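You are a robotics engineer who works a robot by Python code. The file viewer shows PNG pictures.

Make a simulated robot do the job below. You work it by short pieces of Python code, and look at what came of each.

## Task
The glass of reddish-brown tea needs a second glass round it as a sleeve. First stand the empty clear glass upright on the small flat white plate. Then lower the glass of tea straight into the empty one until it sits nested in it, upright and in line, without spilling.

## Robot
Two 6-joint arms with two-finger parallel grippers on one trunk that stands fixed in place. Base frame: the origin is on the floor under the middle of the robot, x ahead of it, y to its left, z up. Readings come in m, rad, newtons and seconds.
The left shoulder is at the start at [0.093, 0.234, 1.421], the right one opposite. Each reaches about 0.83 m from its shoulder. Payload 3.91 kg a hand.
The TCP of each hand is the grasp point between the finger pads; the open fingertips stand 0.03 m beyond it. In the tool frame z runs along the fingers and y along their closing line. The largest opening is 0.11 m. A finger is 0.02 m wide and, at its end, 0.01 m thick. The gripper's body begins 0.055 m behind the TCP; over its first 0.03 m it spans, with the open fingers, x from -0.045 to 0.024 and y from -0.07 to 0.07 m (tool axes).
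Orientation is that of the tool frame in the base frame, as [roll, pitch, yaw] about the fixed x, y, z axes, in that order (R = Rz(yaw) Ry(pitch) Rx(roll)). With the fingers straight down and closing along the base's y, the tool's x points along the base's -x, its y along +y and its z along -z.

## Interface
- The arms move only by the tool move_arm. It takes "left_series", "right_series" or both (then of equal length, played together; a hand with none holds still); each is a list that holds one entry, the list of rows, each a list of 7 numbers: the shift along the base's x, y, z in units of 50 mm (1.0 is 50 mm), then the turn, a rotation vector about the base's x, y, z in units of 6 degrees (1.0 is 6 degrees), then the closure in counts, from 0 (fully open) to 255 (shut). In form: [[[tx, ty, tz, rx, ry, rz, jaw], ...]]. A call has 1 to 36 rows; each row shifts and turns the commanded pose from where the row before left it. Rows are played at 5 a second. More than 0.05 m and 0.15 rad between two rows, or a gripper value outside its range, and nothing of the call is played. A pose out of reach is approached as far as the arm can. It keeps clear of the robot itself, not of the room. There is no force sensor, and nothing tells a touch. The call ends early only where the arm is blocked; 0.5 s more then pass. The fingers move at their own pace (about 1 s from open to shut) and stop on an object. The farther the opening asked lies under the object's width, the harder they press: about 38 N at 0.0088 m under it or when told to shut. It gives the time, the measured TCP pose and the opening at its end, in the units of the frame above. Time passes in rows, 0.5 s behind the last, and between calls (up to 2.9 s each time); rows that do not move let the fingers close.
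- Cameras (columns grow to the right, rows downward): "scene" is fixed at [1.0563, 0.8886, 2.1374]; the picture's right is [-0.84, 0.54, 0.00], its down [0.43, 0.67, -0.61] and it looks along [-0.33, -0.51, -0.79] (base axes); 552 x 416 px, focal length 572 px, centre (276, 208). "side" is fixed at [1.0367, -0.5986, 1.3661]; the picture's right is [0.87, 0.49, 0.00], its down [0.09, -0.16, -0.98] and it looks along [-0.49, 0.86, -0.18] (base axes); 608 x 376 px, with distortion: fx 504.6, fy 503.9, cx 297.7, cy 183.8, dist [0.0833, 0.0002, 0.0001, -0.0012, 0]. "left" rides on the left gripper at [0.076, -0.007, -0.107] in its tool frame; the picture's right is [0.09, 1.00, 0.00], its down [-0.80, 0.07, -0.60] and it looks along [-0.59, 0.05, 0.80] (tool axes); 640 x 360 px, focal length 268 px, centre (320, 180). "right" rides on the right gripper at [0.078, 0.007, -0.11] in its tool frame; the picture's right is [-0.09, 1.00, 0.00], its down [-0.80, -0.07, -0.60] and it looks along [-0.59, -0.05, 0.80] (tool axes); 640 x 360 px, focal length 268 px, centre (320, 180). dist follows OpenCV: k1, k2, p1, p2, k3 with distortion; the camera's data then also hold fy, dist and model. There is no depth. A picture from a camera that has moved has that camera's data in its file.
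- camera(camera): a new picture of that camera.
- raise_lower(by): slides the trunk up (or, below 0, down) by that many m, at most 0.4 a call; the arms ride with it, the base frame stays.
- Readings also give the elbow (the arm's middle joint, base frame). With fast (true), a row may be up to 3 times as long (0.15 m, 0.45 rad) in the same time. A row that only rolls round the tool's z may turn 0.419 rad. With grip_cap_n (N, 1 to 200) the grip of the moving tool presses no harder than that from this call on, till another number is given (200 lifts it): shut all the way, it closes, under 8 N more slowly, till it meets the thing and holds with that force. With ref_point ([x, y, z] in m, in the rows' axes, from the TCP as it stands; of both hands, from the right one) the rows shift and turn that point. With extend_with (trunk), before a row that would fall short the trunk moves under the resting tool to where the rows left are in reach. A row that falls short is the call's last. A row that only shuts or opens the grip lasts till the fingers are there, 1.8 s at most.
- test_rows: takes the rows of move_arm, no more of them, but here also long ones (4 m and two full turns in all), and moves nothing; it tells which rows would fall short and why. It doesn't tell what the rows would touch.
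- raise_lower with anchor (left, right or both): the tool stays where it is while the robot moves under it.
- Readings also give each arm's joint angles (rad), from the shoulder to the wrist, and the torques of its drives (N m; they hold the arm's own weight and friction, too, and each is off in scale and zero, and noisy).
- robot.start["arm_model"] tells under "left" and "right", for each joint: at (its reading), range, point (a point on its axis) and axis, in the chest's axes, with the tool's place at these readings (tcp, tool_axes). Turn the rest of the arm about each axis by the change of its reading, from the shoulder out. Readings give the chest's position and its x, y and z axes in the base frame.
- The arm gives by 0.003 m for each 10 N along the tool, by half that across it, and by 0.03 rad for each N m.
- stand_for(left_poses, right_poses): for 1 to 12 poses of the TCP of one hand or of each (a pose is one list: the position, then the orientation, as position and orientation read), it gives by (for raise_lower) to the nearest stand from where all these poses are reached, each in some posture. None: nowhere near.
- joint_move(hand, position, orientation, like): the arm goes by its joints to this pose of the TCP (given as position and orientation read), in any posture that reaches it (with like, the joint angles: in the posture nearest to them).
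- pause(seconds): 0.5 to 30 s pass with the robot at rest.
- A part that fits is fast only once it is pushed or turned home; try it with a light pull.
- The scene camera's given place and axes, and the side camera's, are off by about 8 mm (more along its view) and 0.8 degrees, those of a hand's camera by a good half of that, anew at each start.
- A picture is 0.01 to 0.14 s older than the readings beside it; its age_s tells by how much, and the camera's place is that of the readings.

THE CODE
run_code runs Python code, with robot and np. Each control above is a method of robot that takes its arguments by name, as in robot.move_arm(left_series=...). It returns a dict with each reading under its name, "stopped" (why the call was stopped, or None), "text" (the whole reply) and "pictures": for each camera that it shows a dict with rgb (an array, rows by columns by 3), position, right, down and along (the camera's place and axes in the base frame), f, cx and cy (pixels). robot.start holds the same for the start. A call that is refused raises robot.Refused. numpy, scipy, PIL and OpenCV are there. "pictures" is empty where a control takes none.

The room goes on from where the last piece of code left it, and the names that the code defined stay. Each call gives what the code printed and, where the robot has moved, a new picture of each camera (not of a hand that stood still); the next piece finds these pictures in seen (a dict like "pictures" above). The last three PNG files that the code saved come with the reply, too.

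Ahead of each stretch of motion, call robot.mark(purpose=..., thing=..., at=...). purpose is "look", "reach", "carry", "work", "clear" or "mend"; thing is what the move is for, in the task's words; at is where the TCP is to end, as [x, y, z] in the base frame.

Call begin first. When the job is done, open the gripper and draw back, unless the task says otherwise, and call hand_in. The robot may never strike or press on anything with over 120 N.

Request:
begin()

```text
The code runs in /workdir/runs/start0.
time_s: 0.0
left_position: [0.6402, 0.2348, 1.1157]
left_orientation: [-3.141, -0.001, 3.141]
left_grip_width: 0.1101
left_joint angles: [0.838, 0.195, 0.0, 1.194, 0.236, -2.005, 0.143]
left_joint torques: [18.54, 3.03, -2.44, 6.91, 0.06, 0.05, -0.1]
left_elbow: [0.3648, 0.269, 1.2046]
right_position: [0.6409, -0.2348, 1.1162]
right_orientation: [3.14, -0.001, -3.141]
right_grip_width: 0.11
right_joint angles: [0.838, 0.195, 0.0, 1.196, 0.236, -2.007, 0.143]
right_joint torques: [17.3, 2.9, -2.14, 8.0, 0.07, -0.2, -0.09]
right_elbow: [0.3673, -0.2688, 1.2026]
trunk travel left (down, up): [-0.91, 0.03]
chest position: [0.0072, 0.0013, 1.4152]
chest axes: [[1.0, 0.0, -0.0054], [0.0, 1.0, 0.0], [0.0054, 0.0, 1.0]]
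at 0 s; pictures: scene, right, left, side
```

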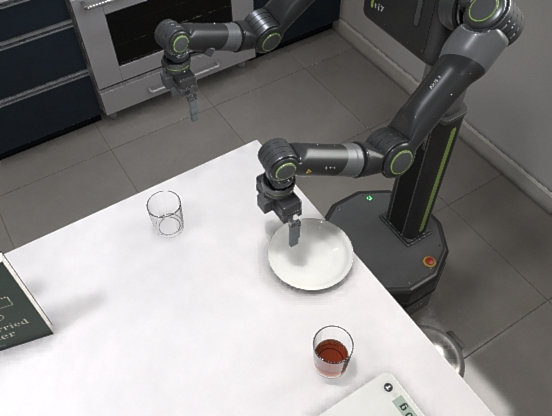

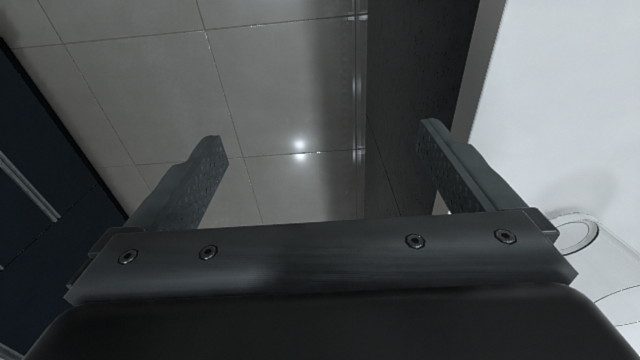

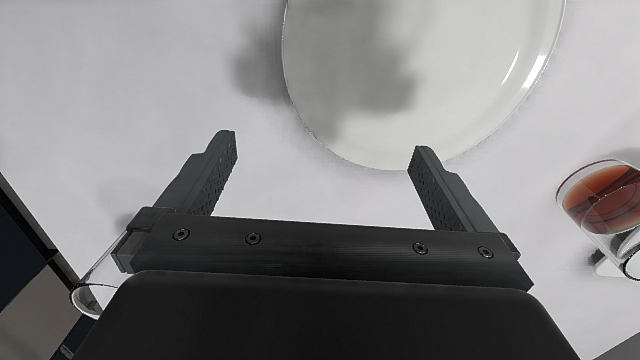

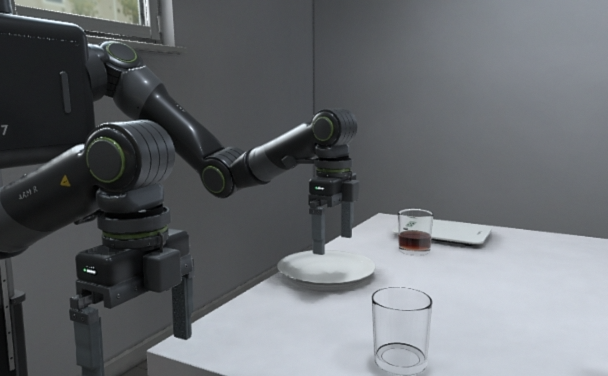

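```python
from PIL import Image
import cv2, json
S=robot.start
print(S.keys())
for k,v in S['pictures'].items():
    print(k,{a:(b if a!='rgb' else b.shape) for a,b in v.items()})
print(S['arm_model'])
print(S['text'])
def up(img,box,s,name):
    x0,y0,x1,y1=box
    Image.fromarray(img[y0:y1,x0:x1]).resize(((x1-x0)*s,(y1-y0)*s),Image.BICUBIC).save(name)
P=S['pictures']
up(P['scene']['rgb'],(0,0,552,416),2,'a.png')
up(P['side']['rgb'],(250,180,520,376),4,'b.png')
up(P['left']['rgb'],(0,0,640,360),2,'c.png')
```

```text
dict_keys(['stopped', 'text', 'time_s', 'left_position', 'left_orientation', 'left_grip_width', 'left_joint angles', 'left_joint torques', 'left_elbow', 'right_position', 'right_orientation', 'right_grip_width', 'right_joint angles', 'right_joint torques', 'right_elbow', 'trunk travel left (down, up)', 'chest position', 'chest axes', 'pictures', 'arm_model'])
scene {'position': array([1.0563, 0.8886, 2.1374]), 'right': array([-0.8444,  0.5357,  0.    ]), 'down': array([ 0.4252,  0.6704, -0.6081]), 'along': array([-0.3257, -0.5135, -0.7939]), 'f': 571.5, 'cx': 276.0, 'cy': 208.0, 'age_s': 0.116, 'rgb': (416, 552, 3)}
right {'position': array([ 0.5632, -0.2285,  1.2265]), 'right': array([ 8.710e-02,  9.962e-01, -3.000e-04]), 'down': array([ 0.8016, -0.0699,  0.5938]), 'along': array([ 0.5915, -0.0519, -0.8046]), 'f': 267.8, 'cx': 320.0, 'cy': 180.0, 'age_s': 0.102, 'rgb': (360, 640, 3)}
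left {'position': array([0.5649, 0.2284, 1.2249]), 'right': array([-8.90e-02,  9.96e-01, -4.00e-04]), 'down': array([0.8021, 0.0719, 0.5929]), 'along': array([ 0.5905,  0.0525, -0.8053]), 'f': 267.8, 'cx': 320.0, 'cy': 180.0, 'age_s': 0.119, 'rgb': (360, 640, 3)}
side {'position': array([ 1.0367, -0.5986,  1.3661]), 'right': array([0.8697, 0.4936, 0.    ]), 'down': array([ 0.09  , -0.1586, -0.9832]), 'along': array([-0.4853,  0.8551, -0.1823]), 'f': 504.6, 'cx': 297.7, 'cy': 183.8, 'fy': 503.9, 'dist': array([ 0.0833,  0.0002,  0.0001, -0.0012,  0.    ]), 'model': 'radial', 'age_s': 0.114, 'rgb': (376, 608, 3)}
{'left': {'at': [0.83758, 0.19478, 0.0, 1.19293, 0.23492, -2.00573, 0.14364], 'range': [[-1.15192, 2.96706], [-0.40143, 2.56563], [0.0, 0.0], [0.03491, 2.51327], [-2.86234, 2.86234], [-2.00713, 2.00713], [-3.00197, 3.00197]], 'point': [[0.0724, 0.165, 0.0006], [0.0852, 0.2336, 0.0062], [0.1635, 0.2453, -0.0628], [0.3594, 0.269, -0.2093], [0.4513, 0.2604, -0.1869], [0.6275, 0.2349, -0.1021], [0.628, 0.2349, -0.1571]], 'axis': [[0.0013, -0.9689, -0.2474], [0.6654, -0.1838, 0.7235], [0.0, 0.0, 0.0], [-0.0399, -0.9766, -0.2115], [-0.8934, 0.1296, -0.4301], [-0.1429, -0.9897, -0.0014], [-0.0097, 0.0, 1.0]], 'slides': [False, False, False, False, False, False, False], 'tcp': [0.6293, 0.2349, -0.2921], 'tool_axes': [[-1.0, -0.0002, -0.0097], [-0.0002, 1.0, 0.0], [0.0097, 0.0, -1.0]]}, 'right': {'at': [0.83776, 0.19478, 0.0, 1.19485, 0.23475, -2.00783, 0.14364], 'range': [[-1.15192, 2.96706], [-0.40143, 2.56563], [0.0, 0.0], [0.03491, 2.51327], [-2.86234, 2.86234], [-2.00713, 2.00713], [-3.00197, 3.00197]], 'point': [[0.0724, -0.165, 0.0006], [0.0852, -0.2336, 0.0062], [0.1635, -0.2454, -0.0628], [0.3595, -0.2691, -0.2093], [0.4513, -0.2605, -0.1867], [0.6273, -0.2348, -0.1015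], [0.6278, -0.2349, -0.1565]], 'axis': [[-0.0013, -0.9689, 0.2474], [-0.6652, -0.1838, -0.7236], [0.0, 0.0, 0.0], [0.0398, -0.9766, 0.2115], [0.8925, 0.1299, 0.4319], [0.1432, -0.9897, 0.0017], [0.0097, -0.0003, -1.0]], 'slides': [False, False, False, False, False, False, False], 'tcp': [0.6291, -0.2349, -0.2915], 'tool_axes': [[-1.0, -0.0001, -0.0097], [-0.0001, 1.0, -0.0003], [0.0097, -0.0003, -1.0]]}}
time_s: 0.0
left_position: [0.6402, 0.2348, 1.1157]
left_orientation: [-3.141, -0.001, 3.141]
left_grip_width: 0.1101
left_joint angles: [0.838, 0.195, 0.0, 1.194, 0.236, -2.005, 0.143]
left_joint torques: [18.54, 3.03, -2.44, 6.91, 0.06, 0.05, -0.1]
left_elbow: [0.3648, 0.269, 1.2046]
right_position: [0.6409, -0.2348, 1.1162]
right_orientation: [3.14, -0.001, -3.141]
right_grip_width: 0.11
right_joint angles: [0.838, 0.195, 0.0, 1.196, 0.236, -2.007, 0.143]
right_joint torques: [17.3, 2.9, -2.14, 8.0, 0.07, -0.2, -0.09]
right_elbow: [0.3673, -0.2688, 1.2026]
trunk travel left (down, up): [-0.91, 0.03]
chest position: [0.0072, 0.0013, 1.4152]
chest axes: [[1.0, 0.0, -0.0054], [0.0, 1.0, 0.0], [0.0054, 0.0, 1.0]]
at 0 s; pictures: a.png, b.png, c.png
```

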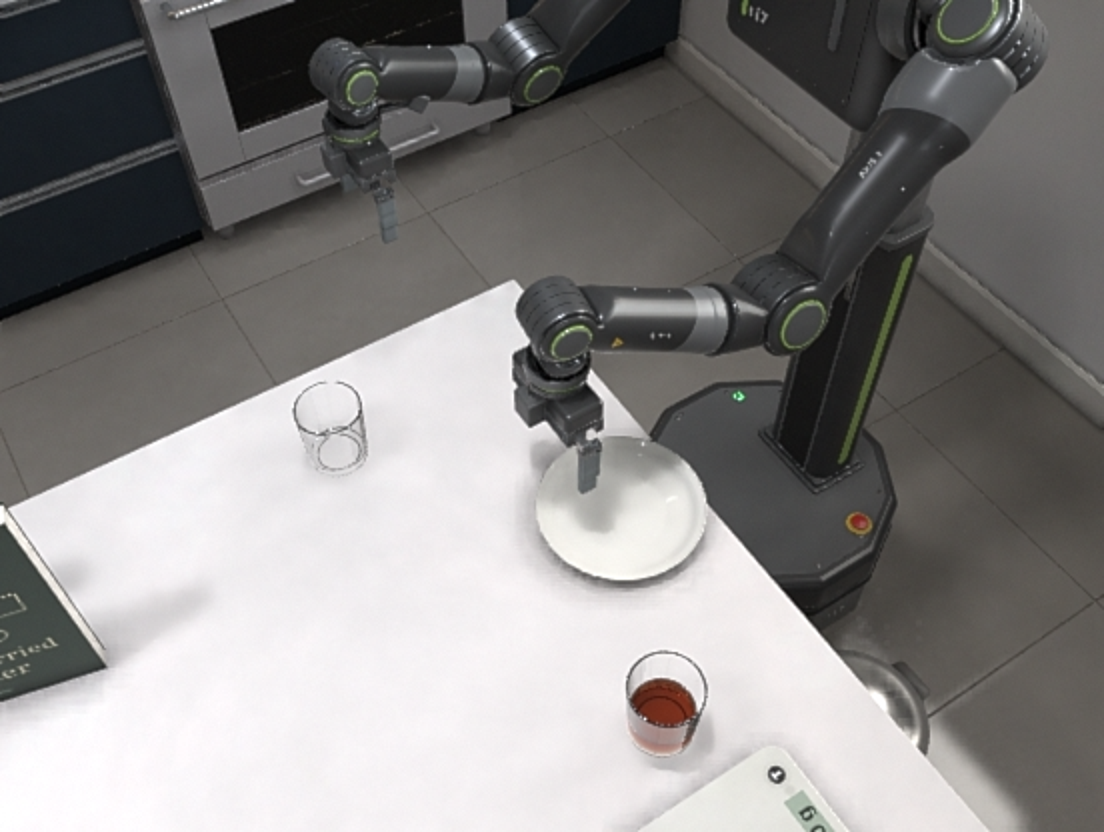

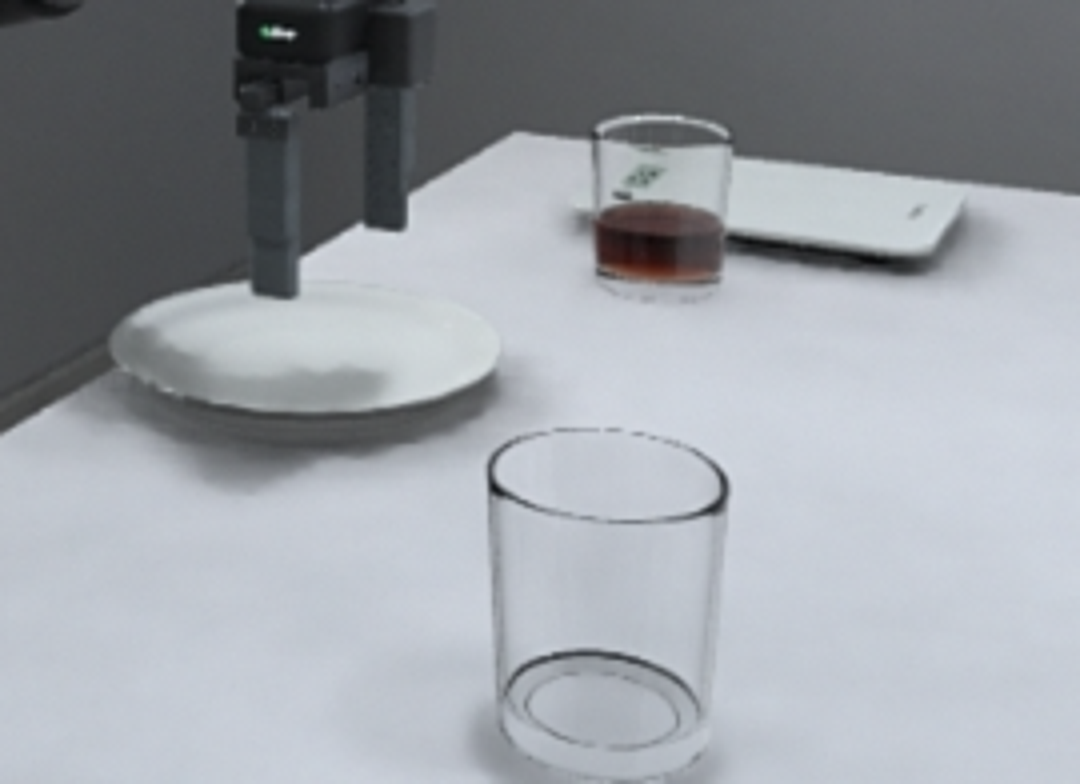

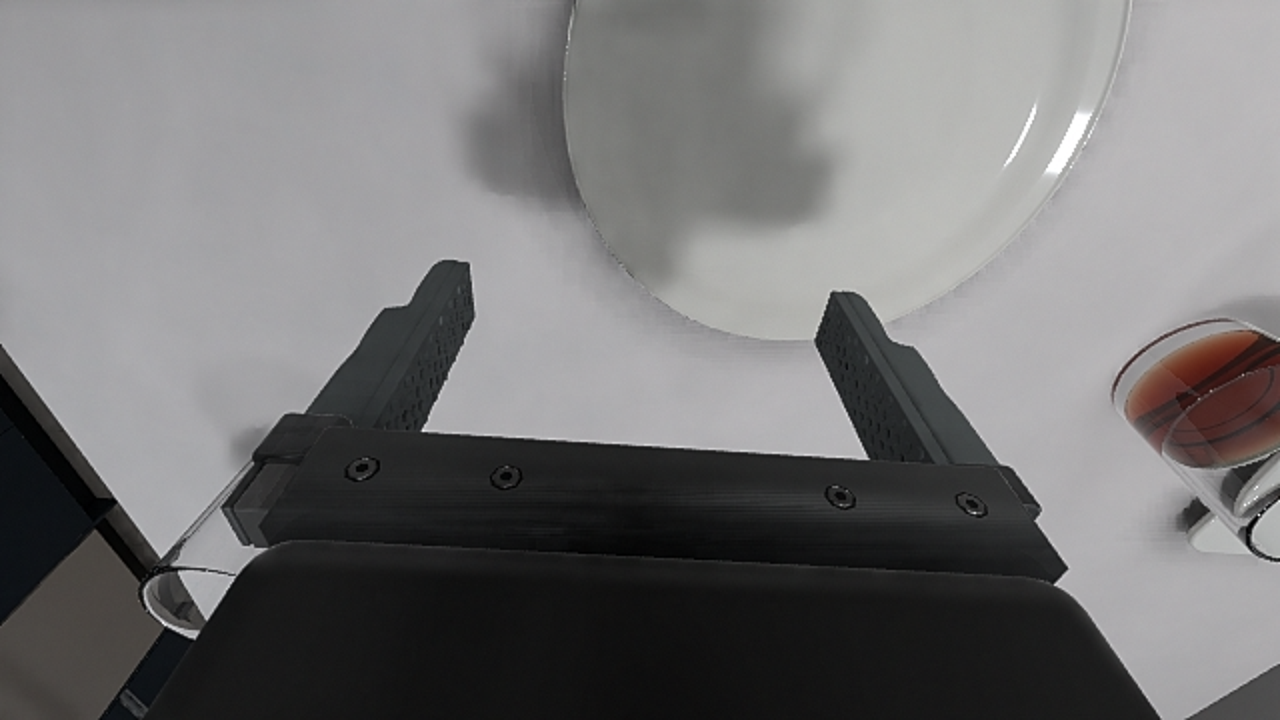

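```python
def grid(img,box,s,name,step=10):
    x0,y0,x1,y1=box
    im=np.array(Image.fromarray(img[y0:y1,x0:x1]).resize(((x1-x0)*s,(y1-y0)*s),Image.LANCZOS))
    for x in range((x0//step+1)*step,x1,step):
        X=int((x-x0+0.5)*s); cv2.line(im,(X,0),(X,10),(255,0,0),1); cv2.putText(im,str(x),(X-12,22),0,0.4,(255,0,0),1)
    for y in range((y0//step+1)*step,y1,step):
        Y=int((y-y0+0.5)*s); cv2.line(im,(0,Y),(10,Y),(255,0,0),1); cv2.putText(im,str(y),(12,Y+4),0,0.4,(255,0,0),1)
    if name: Image.fromarray(im).save(name)
    return im
a=grid(P['scene']['rgb'],(130,180,200,250),10,None)
b=grid(P['scene']['rgb'],(300,315,370,385),10,None)
Image.fromarray(np.hstack([a,b])).save('a.png')
a=grid(P['side']['rgb'],(360,276,450,376),8,None)
b=grid(P['side']['rgb'],(370,180,460,280),8,None)
Image.fromarray(np.hstack([a,b])).save('b.png')
grid(P['right']['rgb'],(440,120,640,360),4,'c.png',20)
```

```text
at 0 s; pictures: a.png, b.png, c.png
```

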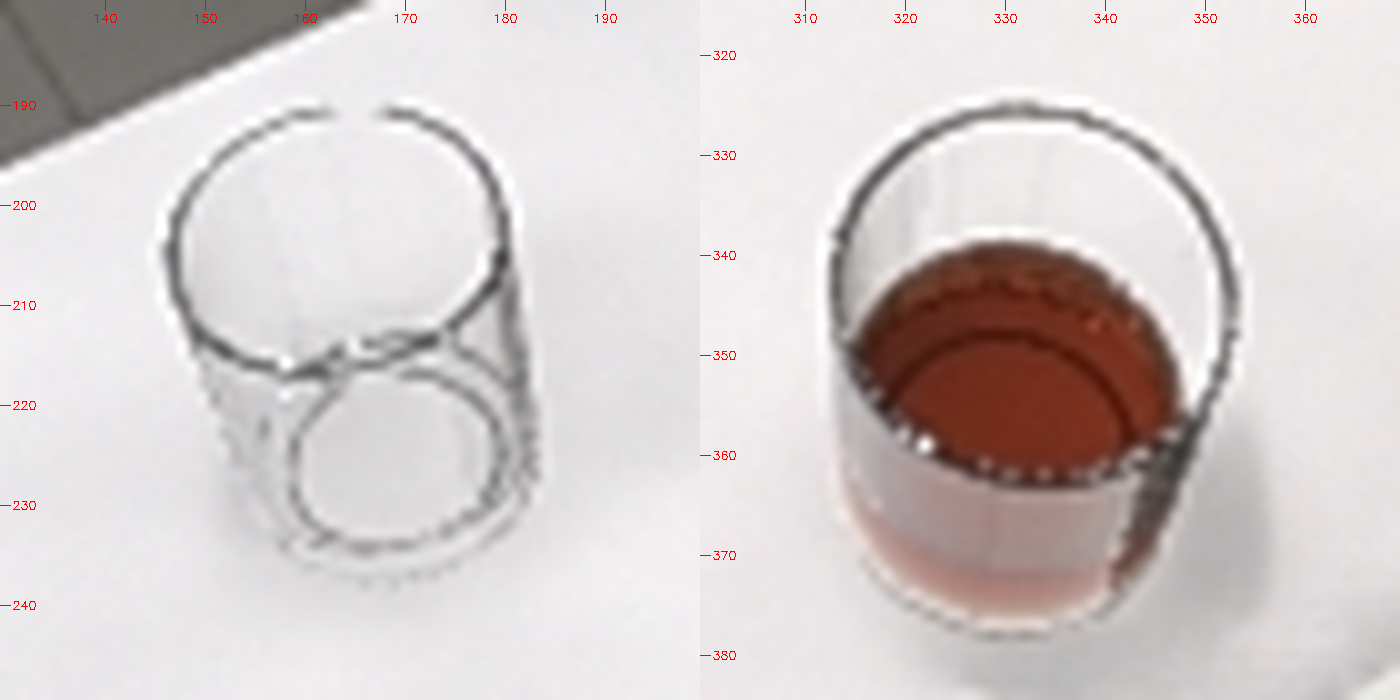

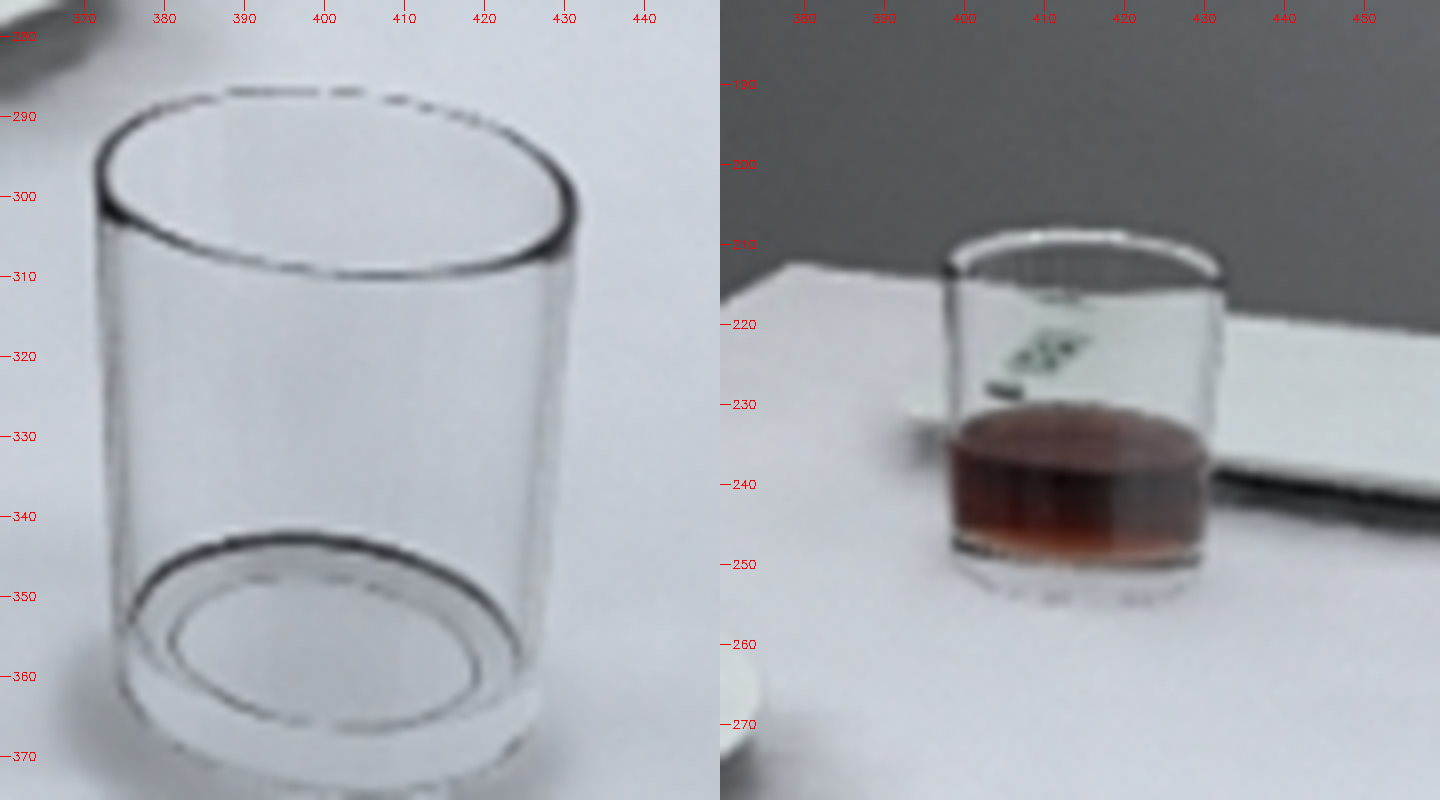

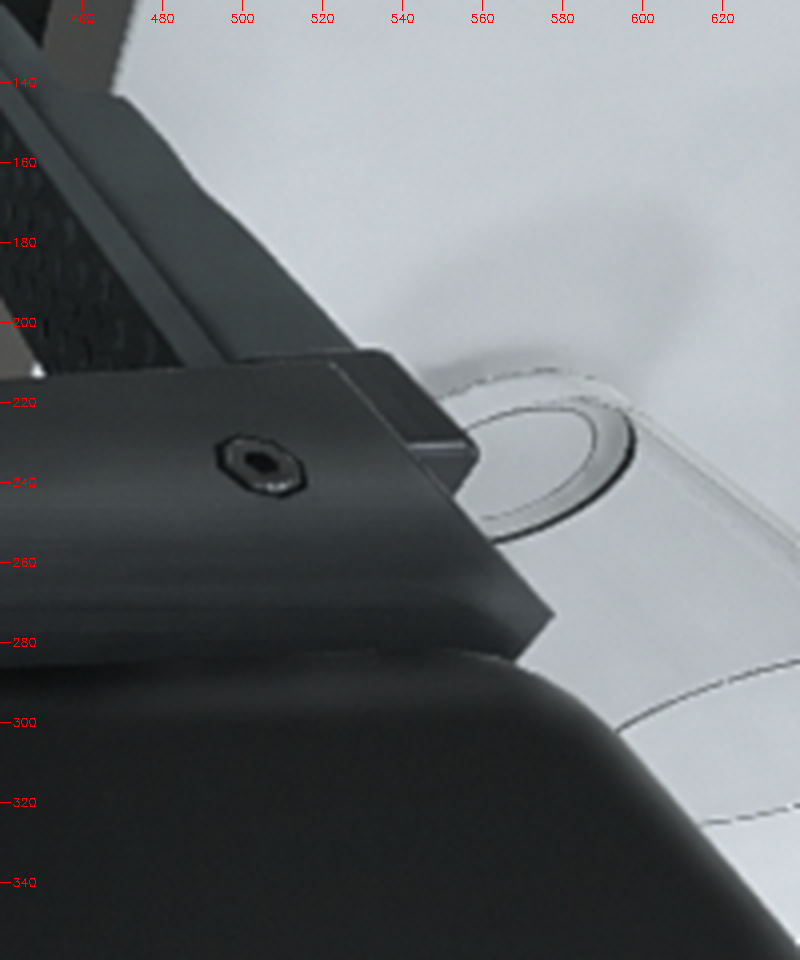

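```python
from scipy.spatial.transform import Rotation as Rot
from scipy.optimize import least_squares
def proj(c,X):
    X=np.atleast_2d(X)-c['position']
    x=X@c['right']; y=X@c['down']; z=X@c['along']
    x=x/z;y=y/z
    if 'dist' in c:
        k1,k2,p1,p2,k3=c['dist']; r2=x*x+y*y; g=1+k1*r2+k2*r2**2+k3*r2**3
        x,y=x*g+2*p1*x*y+p2*(r2+2*x*x), y*g+p1*(r2+2*y*y)+2*p2*x*y
    return np.c_[c['f']*x+c['cx']-0.5, c.get('fy',c['f'])*y+c['cy']-0.5]
def ray(c,uv):
    uv=np.atleast_2d(np.array(uv,float))+0.5
    x=(uv[:,0]-c['cx'])/c['f']; y=(uv[:,1]-c['cy'])/c.get('fy',c['f'])
    if 'dist' in c:
        q=cv2.undistortPoints(np.c_[x,y].reshape(-1,1,2),np.eye(3),np.array(c['dist'])).reshape(-1,2); x,y=q.T
    d=x[:,None]*c['right']+y[:,None]*c['down']+c['along']
    return d/np.linalg.norm(d,axis=1)[:,None]
def onz(c,uv,z):
    d=ray(c,uv); return c['position']+d*((z-c['position'][2])/d[:,2])[:,None]
def tri(obs):
    A=np.zeros((3,3));b=np.zeros(3)
    for c,uv in obs:
        d=ray(c,uv)[0];M=np.eye(3)-np.outer(d,d);A+=M;b+=M@c['position']
    X=np.linalg.solve(A,b)
    return X,[np.round(proj(c,X)[0]-uv,1) for c,uv in obs]
sc,sd,L,Rr=P['scene'],P['side'],P['left'],P['right']
print('empty rim',tri([(sc,(163.3,203.5)),(sd,(401.5,298.5))]))
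print('empty base',tri([(sc,(168.5,225)),(sd,(400.3,360))]))
print('tea rim',tri([(sc,(333,344)),(sd,(415,213))]))
print('tea base',tri([(sc,(330.5,362)),(sd,(414,249.5))]))
print('plate',tri([(sc,(310.5,253.5)),(sd,(326,266.5))]))
print('corner',tri([(sc,(257,139.5)),(sd,(147,350))]))
grid(sc['rgb'],(245,130,365,300),6,'a.png')
grid(sd['rgb'],(265,190,385,300),9,'b.png')
grid(L['rgb'],(520,130,640,300),6,'c.png')
```

```text
empty rim (array([0.83607182, 0.05228047, 1.07894643]), [array([ 0.6, -0.5]), array([1.3, 0.6])])
empty base (array([0.83689283, 0.04993353, 0.98923244]), [array([ 0.3, -0.3]), array([0.7, 0.3])])
tea rim (array([0.70604033, 0.55043858, 1.07848447]), [array([ 0.5, -0.6]), array([0.7, 0.3])])
tea base (array([0.70568468, 0.55198815, 0.98877221]), [array([ 0.2, -0.2]), array([0.2, 0.1])])
plate (array([0.59127469, 0.31181678, 0.99979543]), [array([ 0.4, -0.6]), array([0.7, 0.4])])
corner (array([ 0.4940992 , -0.09289535,  0.97989836]), [array([ 0.3, -0.7]), array([1.2, 0.9])])
at 0 s; pictures: a.png, b.png, c.png
```

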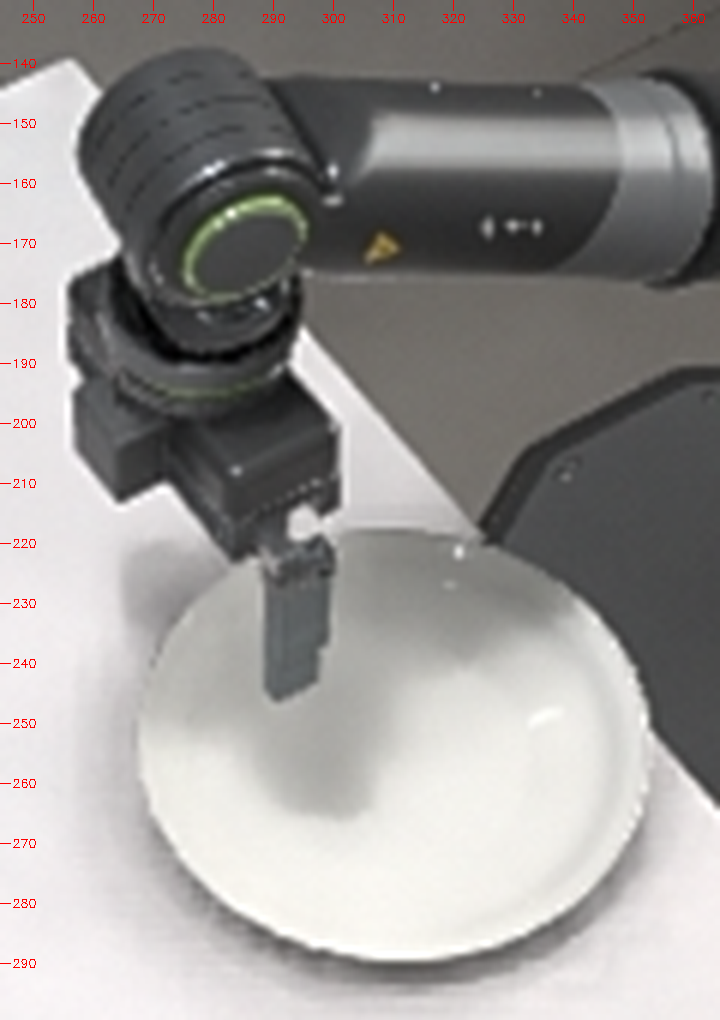

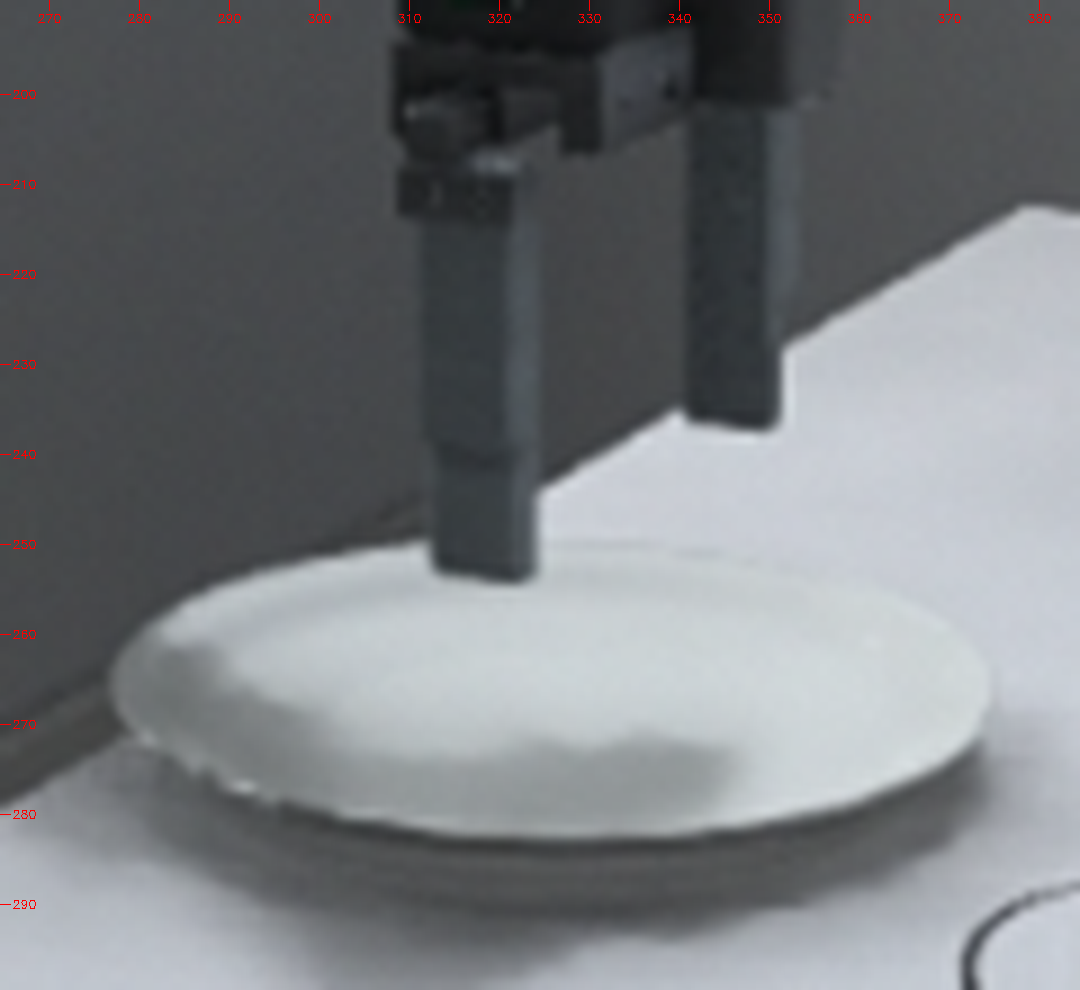

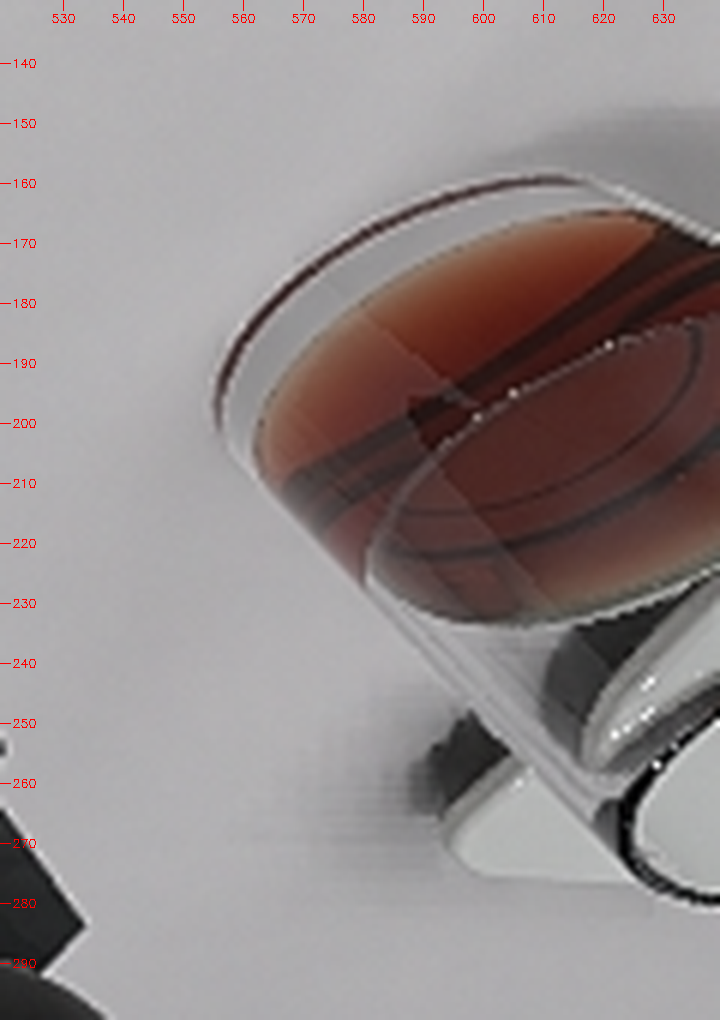

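```python
def Z(pts,x0,y0,s,dx=0): 
    p=np.array(pts,float); p[:,0]-=dx
    return p/s-0.5+[x0,y0]
obs=[]
obs.append(('scene','Er',Z([(173,250),(190,185),(240,138),(310,112),(400,112),(460,140),(495,190),(503,250),(480,300),(420,345),(300,373),(230,355),(190,320)],130,180,10)))
obs.append(('scene','Tr',Z([(836,290),(850,215),(900,150),(960,118),(1020,108),(1100,125),(1170,175),(1215,235),(1233,300),(1220,370),(1185,425),(1110,472),(1040,480),(970,467),(900,420),(855,355)],300,315,10,700)))
obs.append(('side','Er',Z([(101,175),(120,135),(170,105),(260,91),(345,92),(430,107),(500,133),(555,172),(571,210),(550,248),(480,270),(380,276),(280,267),(180,243),(115,210)],360,276,8)))
obs.append(('side','Tr',Z([(952,265),(990,245),(1060,235),(1130,238),(1190,255),(1218,275)],370,180,8,720)))
obs.append(('right','Er',Z([(620,730),(680,700),(740,677),(795,661),(705,824),(750,818),(795,807)],440,120,4)))
obs.append(('left','Tr',Z([(716,718),(680,742),(640,790),(626,830),(640,872),(680,895),(715,898)],520,130,6)))
obs.append(('left','Er',Z([(141,592),(150,574),(175,567),(205,570),(232,574),(150,615),(170,630),(195,638)],0,0,2)))
obs.append(('scene','Pl',Z([(138,735),(155,660),(200,598),(400,528),(480,540),(570,590),(630,660),(650,740),(635,830),(580,905),(500,948),(400,962),(300,942),(210,885),(155,805)],245,130,6)))
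obs.append(('side','Pl',Z([(110,685),(140,630),(230,580),(330,553),(420,541),(620,543),(760,561),(880,595),(960,640),(992,690),(965,745),(880,792),(740,827),(580,839),(420,830),(300,806),(190,768),(130,725)],265,190,9)))
obs.append(('left','Pl',Z([(575,5),(564,90),(572,170),(600,240),(650,292),(720,329),(790,341),(900,319),(970,275),(1040,205),(1095,125),(1122,55),(1131,5)],0,0,2)))
obs.append(('scene','Eb',Z([(290,545),(340,572),(400,581),(460,562),(510,525),(535,470)],130,180,10)))
obs.append(('side','Eb',Z([(125,690),(170,745),(250,780),(330,794),(420,793),(490,770),(525,735)],360,276,8)))
obs.append(('right','Eb',Z([(440,398),(490,380),(545,370),(590,377),(620,393)],440,120,4)))
obs.append(('scene','Tb',Z([(865,565),(920,612),(1010,637),(1070,628),(1110,605)],300,315,10,700)))
obs.append(('side','Tb',Z([(965,575),(1000,592),(1055,600),(1135,601),(1175,594)],370,180,8,720)))
obs.append(('left','Tb',Z([(216,410),(228,360),(280,297),(360,243),(450,200),(540,179),(585,181)],520,130,6)))
# fingertip points (centre of the tip faces)
def toolR(o): return Rot.from_euler('xyz',o).as_matrix()
RL=toolR(S['left_orientation']);pL=np.array(S['left_position']);RR=toolR(S['right_orientation']);pR=np.array(S['right_position'])
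for nm,pp,RM in(('L',pL,RL),('R',pR,RR)):
  for sy in(-1,1):
    c=np.array([pp+RM@[sx*0.01,sy*y,0.03] for sx in(-1,1) for y in(0.055,0.065)])
    print(nm,sy,'scene',np.round(proj(sc,c),1).tolist(),'side',np.round(proj(sd,c),1).tolist())
for sy in(-1,1):
    c=np.array([pL+RL@[sx*0.01,sy*y,0.03] for sx in(-1,1) for y in(0.055,0.065)])
    print('left cam',np.round(proj(L,c),1).tolist())
grid(L['rgb'],(190,110,470,200),5,'a.png')
grid(sc['rgb'],(160,70,220,130),12,'b.png')
grid(sd['rgb'],(55,250,215,376),6,'c.png')
```

```text
L -1 scene [[259.7, 203.9], [257.5, 201.1], [267.0, 200.3], [264.8, 197.5]] side [[324.0, 248.8], [321.5, 250.4], [314.1, 247.1], [311.5, 248.6]]
L 1 scene [[285.4, 236.8], [287.9, 240.0], [292.9, 232.9], [295.4, 236.0]] side [[349.0, 233.9], [351.0, 232.7], [339.8, 232.5], [341.9, 231.3]]
R -1 scene [[170.4, 90.0], [168.8, 88.0], [177.0, 87.4], [175.4, 85.4]] side [[108.7, 380.1], [99.9, 385.5], [94.5, 374.8], [85.6, 380.0]]
R 1 scene [[188.8, 113.4], [190.5, 115.6], [195.5, 110.6], [197.2, 112.8]] side [[186.9, 332.0], [192.7, 328.4], [173.9, 328.2], [179.8, 324.7]]
left cam [[225.8, 149.9], [208.7, 148.6], [221.5, 118.6], [203.1, 117.1]]
left cam [[406.1, 163.8], [421.9, 165.0], [415.9, 134.7], [432.8, 136.1]]
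at 0 s; pictures: a.png, b.png, c.png
```

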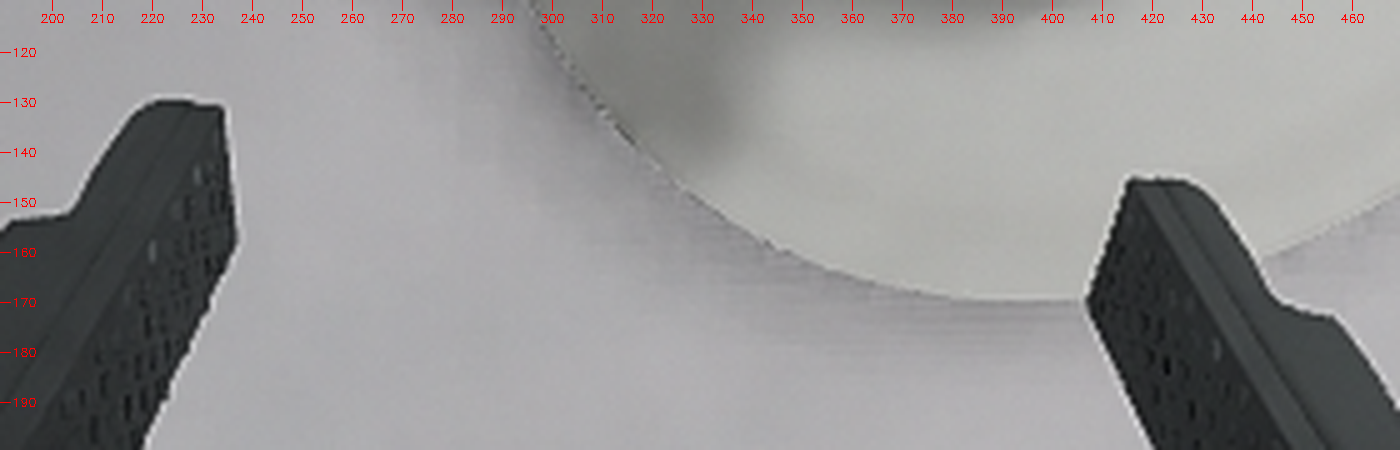

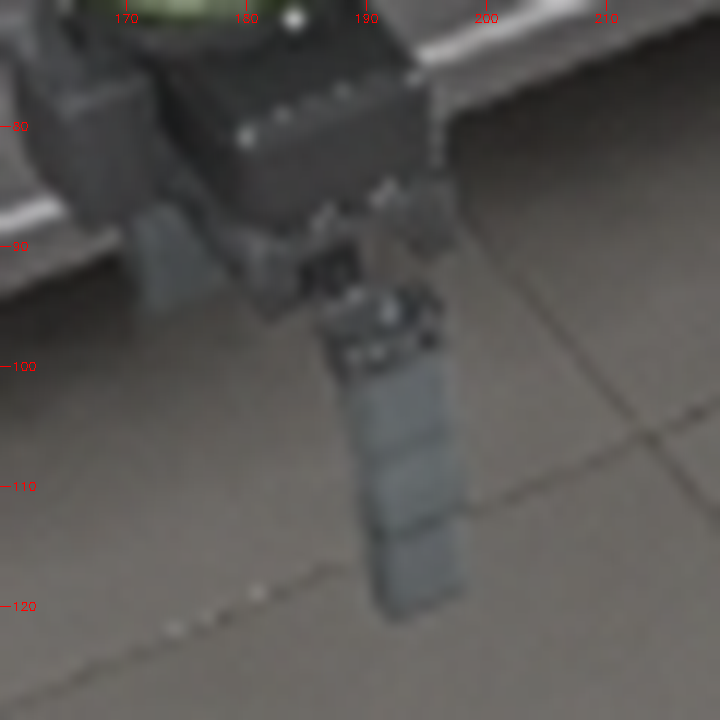

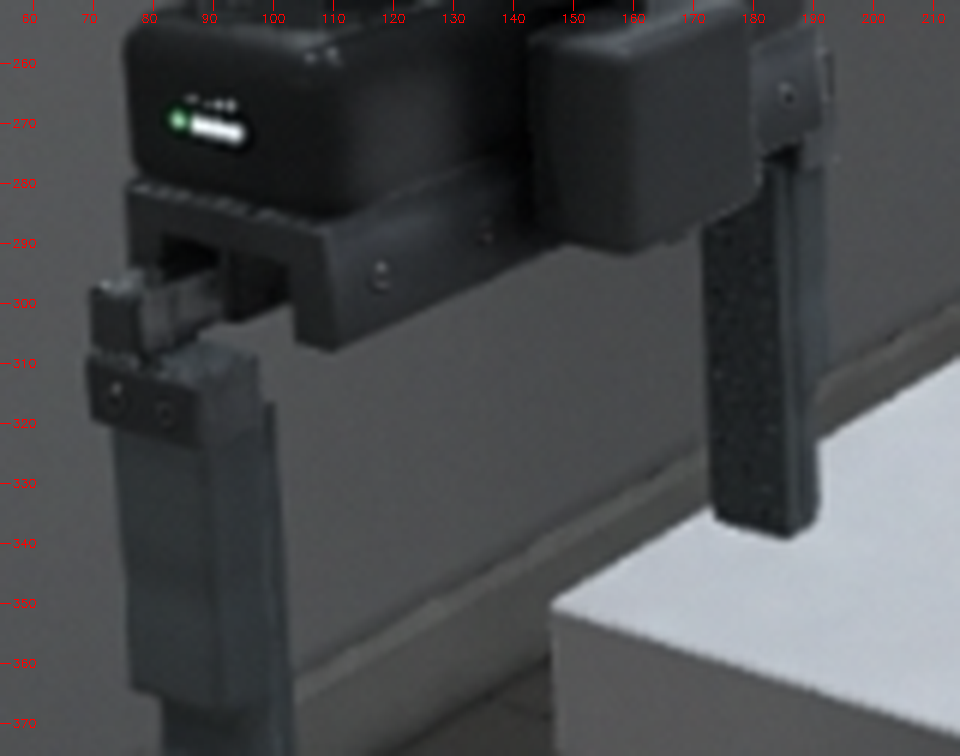

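```python
grid(Rr['rgb'],(180,100,460,190),5,'a.png')
grid(L['rgb'],(50,250,150,340),9,'b.png')
grid(sd['rgb'],(100,180,608,376),2,'c.png',20)
for h,pp,RM in(('left',pL,RL),('right',pR,RR)):
    c=P[h]; print(h,RM.T@(c['position']-pp),[np.round(RM.T@c[k],4) for k in('right','down','along')])
```

```text
left [ 0.07540536 -0.0065093  -0.10912081] [array([ 8.960e-02,  9.959e-01, -1.000e-04]), array([-0.8015,  0.072 , -0.5937]), array([-0.5913,  0.0533,  0.8047])]
right [ 0.07780651  0.00652159 -0.110212  ] [array([-0.0877,  0.9961,  0.0018]), array([-0.801 , -0.0694, -0.5947]), array([-0.5923, -0.0535,  0.8039])]
at 0 s; pictures: a.png, b.png, c.png
```

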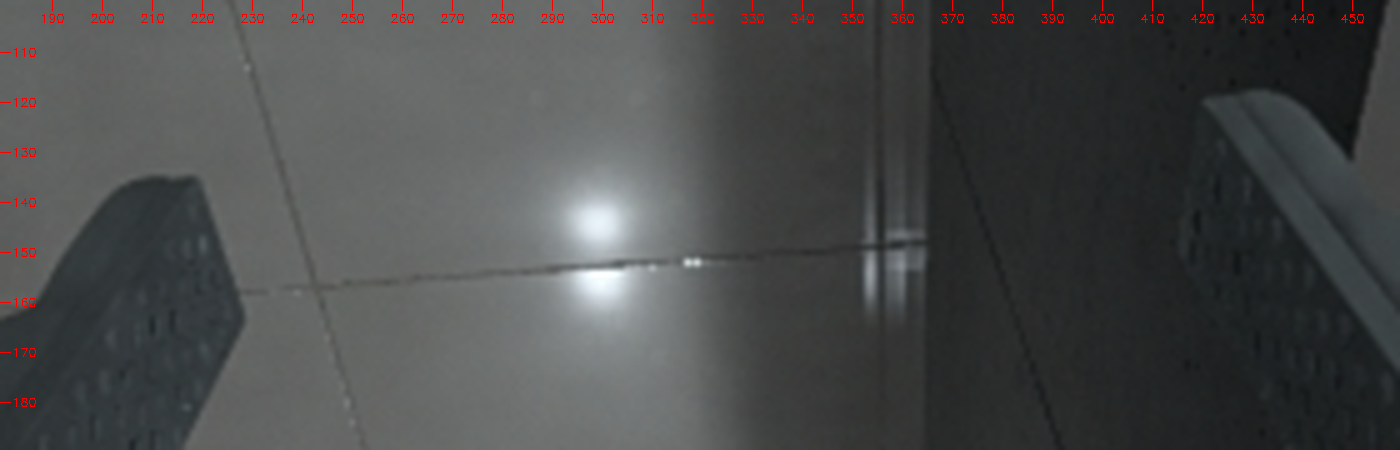

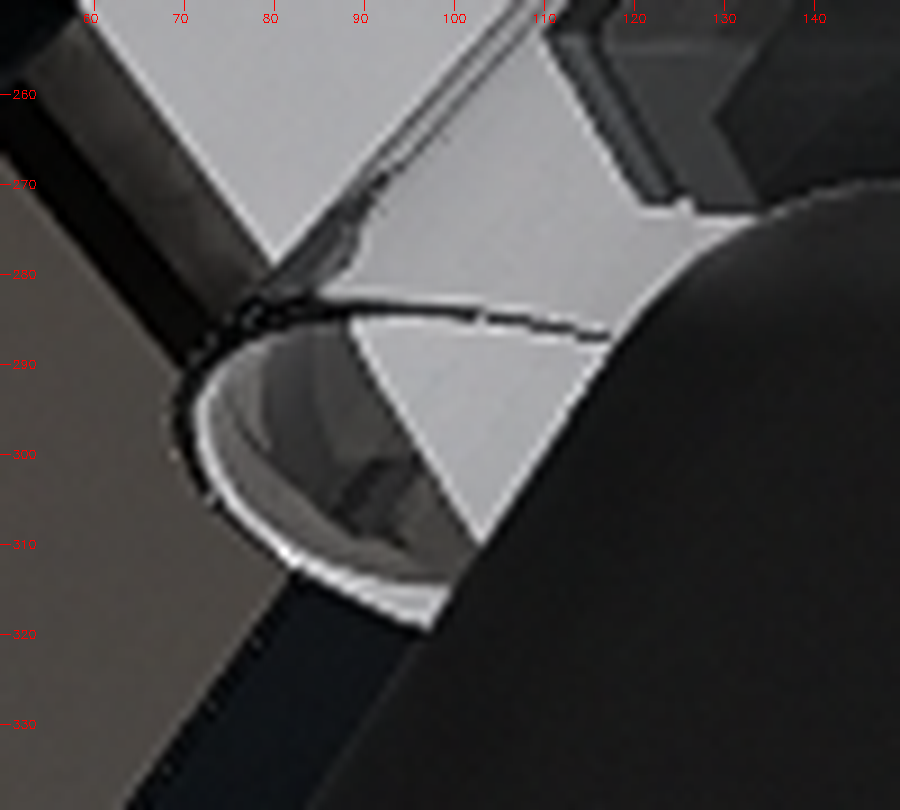

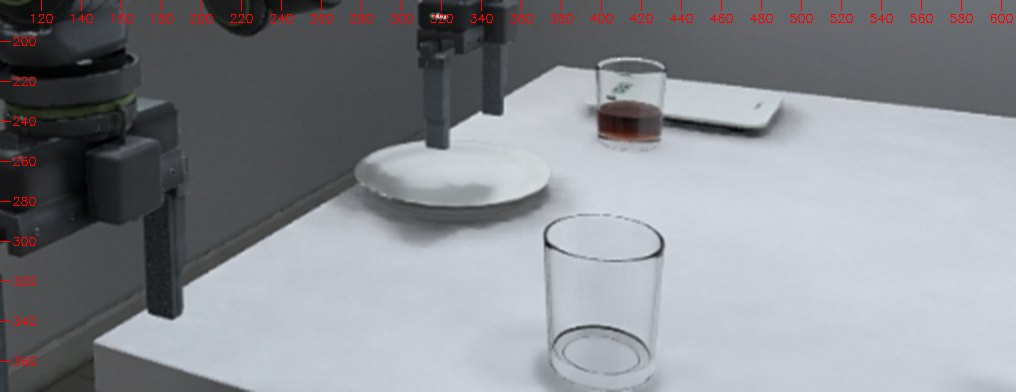

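```python
CN=['scene','side','left','right']
def adj(c,d):
    # d: 3 shift + 3 turn, in the camera's own axes
    M=np.c_[c['right'],c['down'],c['along']]
    u,_,vt=np.linalg.svd(M);M=u@vt
    M2=M@Rot.from_rotvec(d[3:]).as_matrix()
    o={k:v for k,v in c.items()}
    o['position']=c['position']+M@d[:3];o['right'],o['down'],o['along']=M2.T
    return o
TH=np.linspace(0,2*np.pi,241)
def circ(c0,r,R=None):
    X=np.c_[r*np.cos(TH),r*np.sin(TH),0*TH]
    if R is not None: X=X@R.T
    return X+c0
def cdist(c,C,pts):
    q=proj(c,C); a=q[:-1]; e=q[1:]-a
    w=pts[:,None]-a[None]; t=np.clip((w*e).sum(2)/(e*e).sum(1),0,1)
    dv=w-t[...,None]*e; D=np.linalg.norm(dv,axis=2); i=D.argmin(1); k=np.arange(len(pts))
    s=np.sign(e[i,0]*w[k,i,1]-e[i,1]*w[k,i,0])
    return D[k,i]*s
# hand-mounted points: (cam, cam data, hand pos, hand R, sx, sy, y-offset(0 inner,1 outer), uv)
fp=[('left',L,pL,RL,-1,-1,0,(237,157.5)),('left',L,pL,RL,1,-1,0,(234.3,130.7)),('left',L,pL,RL,-1,1,0,(406.7,170)),('left',L,pL,RL,1,1,0,(415.3,145)),
('right',Rr,pR,RR,-1,-1,0,(228.5,163)),('right',Rr,pR,RR,1,-1,0,(219.3,134.7)),('right',Rr,pR,RR,1,1,0,(420.3,119)),('right',Rr,pR,RR,-1,1,0,(415.5,151)),
('side',sd,pL,RL,-1,-1,1,(322,254.4)),('side',sd,pL,RL,1,-1,1,(312.8,253)),('side',sd,pL,RL,-1,1,0,(349.6,237.4)),('side',sd,pL,RL,1,1,0,(340.8,236.2)),
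('side',sd,pR,RR,-1,1,0,(186,339.3)),('side',sd,pR,RR,1,1,0,(173.3,336)),
('scene',sc,pL,RL,-1,1,1,(290.3,246.3)),('scene',sc,pL,RL,1,1,1,(297.3,243)),('scene',sc,pR,RR,-1,1,1,(192.3,121.5)),('scene',sc,pR,RR,1,1,1,(198.3,118.8))]
names=['Ex','Ey','Tx','Ty','zt','H','rr','rb','Px','Py','Pz','Pr','tip','hw','HT','rrT','rbT','cx','cy']
x0=dict(Ex=.836,Ey=.051,Tx=.706,Ty=.551,zt=.985,H=.09,rr=.04,rb=.035,Px=.591,Py=.312,Pz=1.0,Pr=.1,tip=.03,hw=.009,HT=.09,rrT=.04,rbT=.035,cx=.494,cy=-.093)
obs=[(cn,P[cn],k,p) for cn,k,p in obs] if len(obs[0])==3 else obs
def unpack(x):
    g=dict(zip(names,x[:len(names)])); D={n:x[len(names)+6*i:len(names)+6*i+6] for i,n in enumerate(CN)}
    return g,D
def circles(g):
    return dict(Er=circ([g['Ex'],g['Ey'],g['zt']+g['H']],g['rr']),Eb=circ([g['Ex'],g['Ey'],g['zt']],g['rb']),
      Tr=circ([g['Tx'],g['Ty'],g['zt']+g['HT']],g['rrT']),Tb=circ([g['Tx'],g['Ty'],g['zt']],g['rbT']),Pl=circ([g['Px'],g['Py'],g['Pz']],g['Pr']))
def res(x,v=False):
    g,D=unpack(x);C=circles(g);r=[]
    for cn,c,k,p in obs:
        d=cdist(adj(c,D[cn]),C[k],p); r.append(d/(0.6 if k[1]!='b' else 1.0))
        if v: print(cn,k,np.round(d,1))
    for cn,c,pp,RM,sx,sy,o,uv in fp:
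        d=proj(adj(c,D[cn]),pp+RM@[sx*g['hw'],sy*(0.055+0.009*o),g['tip']])[0]-uv; r.append(d/0.8)
        if v: print(cn,np.round(d,1),end=' ')
    for cn,uv in(('scene',(256.5,139.3)),('side',(146.3,350.3))):
        r.append((proj(adj(P[cn],D[cn]),[g['cx'],g['cy'],g['zt']])[0]-uv)/0.7)
    for n in CN:
        s=1 if n in('scene','side') else 0.6
        r.append(D[n]/(s*np.array([.006,.006,.012,.01,.01,.01])))
    r.append([(g['tip']-.03)/.002,(g['hw']-.0095)/.001])
    return np.concatenate(r)
sol=least_squares(res,np.r_[[x0[n] for n in names],np.zeros(24)],x_scale=0.01)
G,D=unpack(sol.x);res(sol.x,True)
sig=np.sqrt(np.diag(np.linalg.inv(sol.jac.T@sol.jac)))
print();print({n:(round(G[n],4),round(s,4)) for n,s in zip(names,sig)})
for n in CN: print(n,np.round(D[n],4))
```

```text
scene Er [-0.5  0.3  0.4  0.1 -0.  -0.2 -0.6 -0.1  0.2 -0.1  0.2  0.3  0.1]
scene Tr [ 0.   0.1  0.2  0.3  0.3  0.  -0.4 -0.2  0.1  0.1  0.2  0.2  0.   0.1
 -0.2 -0.4]
side Er [-0.2 -0.4  0.3  0.3  0.4  0.3 -0.  -0.4 -0.3  0.5 -0.1 -0.5 -0.5 -0.1
  0.6]
side Tr [-0.4 -0.6  0.1  0.3 -0.3 -0.3]
right Er [ 0.5 -0.1 -0.   0.2 -0.   0.2 -0. ]
left Tr [-0.7  0.1  0.2  0.2  0.3  0.2 -0.6]
left Er [-1.2  0.7  0.8 -0.6 -0.2  0.6  0.9 -0.6]
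scene Pl [ 0.   0.1  0.2  0.3  0.6  0.1  0.1 -0.5 -0.1  0.7  0.6  0.4  0.1 -0.4
 -0.6]
side Pl [ 0.3  0.2  0.5  0.6  0.5  0.  -0.  -0.1 -0.1  0.1  0.   0.1  0.3  0.3
  0.2 -0.1 -0.1 -0. ]
left Pl [-0.3 -0.6  0.2  1.1 -0.5 -0.6  0.4  1.4 -0.3 -1.5  0.1  0.3 -0.2]
scene Eb [-0.5 -0.5 -0.1 -0.2 -0.1 -0.2]
side Eb [ 0.1  0.4  0.2 -0.   0.1  0.1  0.1]
right Eb [ 0.  -0.4 -0.3 -0.7  0.9]
scene Tb [ 0.2 -0.1 -0.2 -0.  -0.1]
side Tb [0.1 0.4 0.1 0.1 0.3]
left Tb [-0.1  0.1 -0.4 -1.  -0.4  0.5  0.7]
left [0.6 0.1] left [ 0.4 -0.2] left [-0.5  0.4] left [-0.6  0.1] right [0.4 0.3] right [-0.1 -0. ] right [-0.2  0.4] right [-0.  -0.8] side [-0.1 -0.3] side [-0.5 -0.5] side [-0.4 -0.2] side [-0.5 -0.3] side [-0.1  0.2] side [ 0.  -0.1] scene [0.5 0.1] scene [ 0.7 -0.4] scene [-0.3 -0.2] scene [ 0.2 -0.2] 
{'Ex': (np.float64(0.8337), np.float64(0.0007)), 'Ey': (np.float64(0.041), np.float64(0.0008)), 'Tx': (np.float64(0.7073), np.float64(0.0008)), 'Ty': (np.float64(0.5345), np.float64(0.001)), 'zt': (np.float64(0.9997), np.float64(0.0018)), 'H': (np.float64(0.0908), np.float64(0.0007)), 'rr': (np.float64(0.039), np.float64(0.0002)), 'rb': (np.float64(0.0341), np.float64(0.0007)), 'Px': (np.float64(0.5941), np.float64(0.0005)), 'Py': (np.float64(0.2984), np.float64(0.0004)), 'Pz': (np.float64(1.0184), np.float64(0.0018)), 'Pr': (np.float64(0.0993), np.float64(0.0003)), 'tip': (np.float64(0.0297), np.float64(0.0017)), 'hw': (np.float64(0.0095), np.float64(0.0002)), 'HT': (np.float64(0.0898), np.float64(0.0008)), 'rrT': (np.float64(0.0382), np.float64(0.0003)), 'rbT': (np.float64(0.0341), np.float64(0.0007)), 'cx': (np.float64(0.5011), np.float64(0.0015)), 'cy': (np.float64(-0.1003), np.float64(0.0015))}
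scene [ 0.0009 -0.0021  0.0162  0.0099 -0.0053  0.0047]
side [-0.0018 -0.0013  0.0093  0.0057  0.0031  0.0093]
left [-0.0032 -0.0027 -0.0116  0.007  -0.0023 -0.0004]
right [ 0.0007  0.0002  0.0071 -0.0019  0.0014 -0.0039]
at 0 s; pictures: none, as the robot has not moved
```

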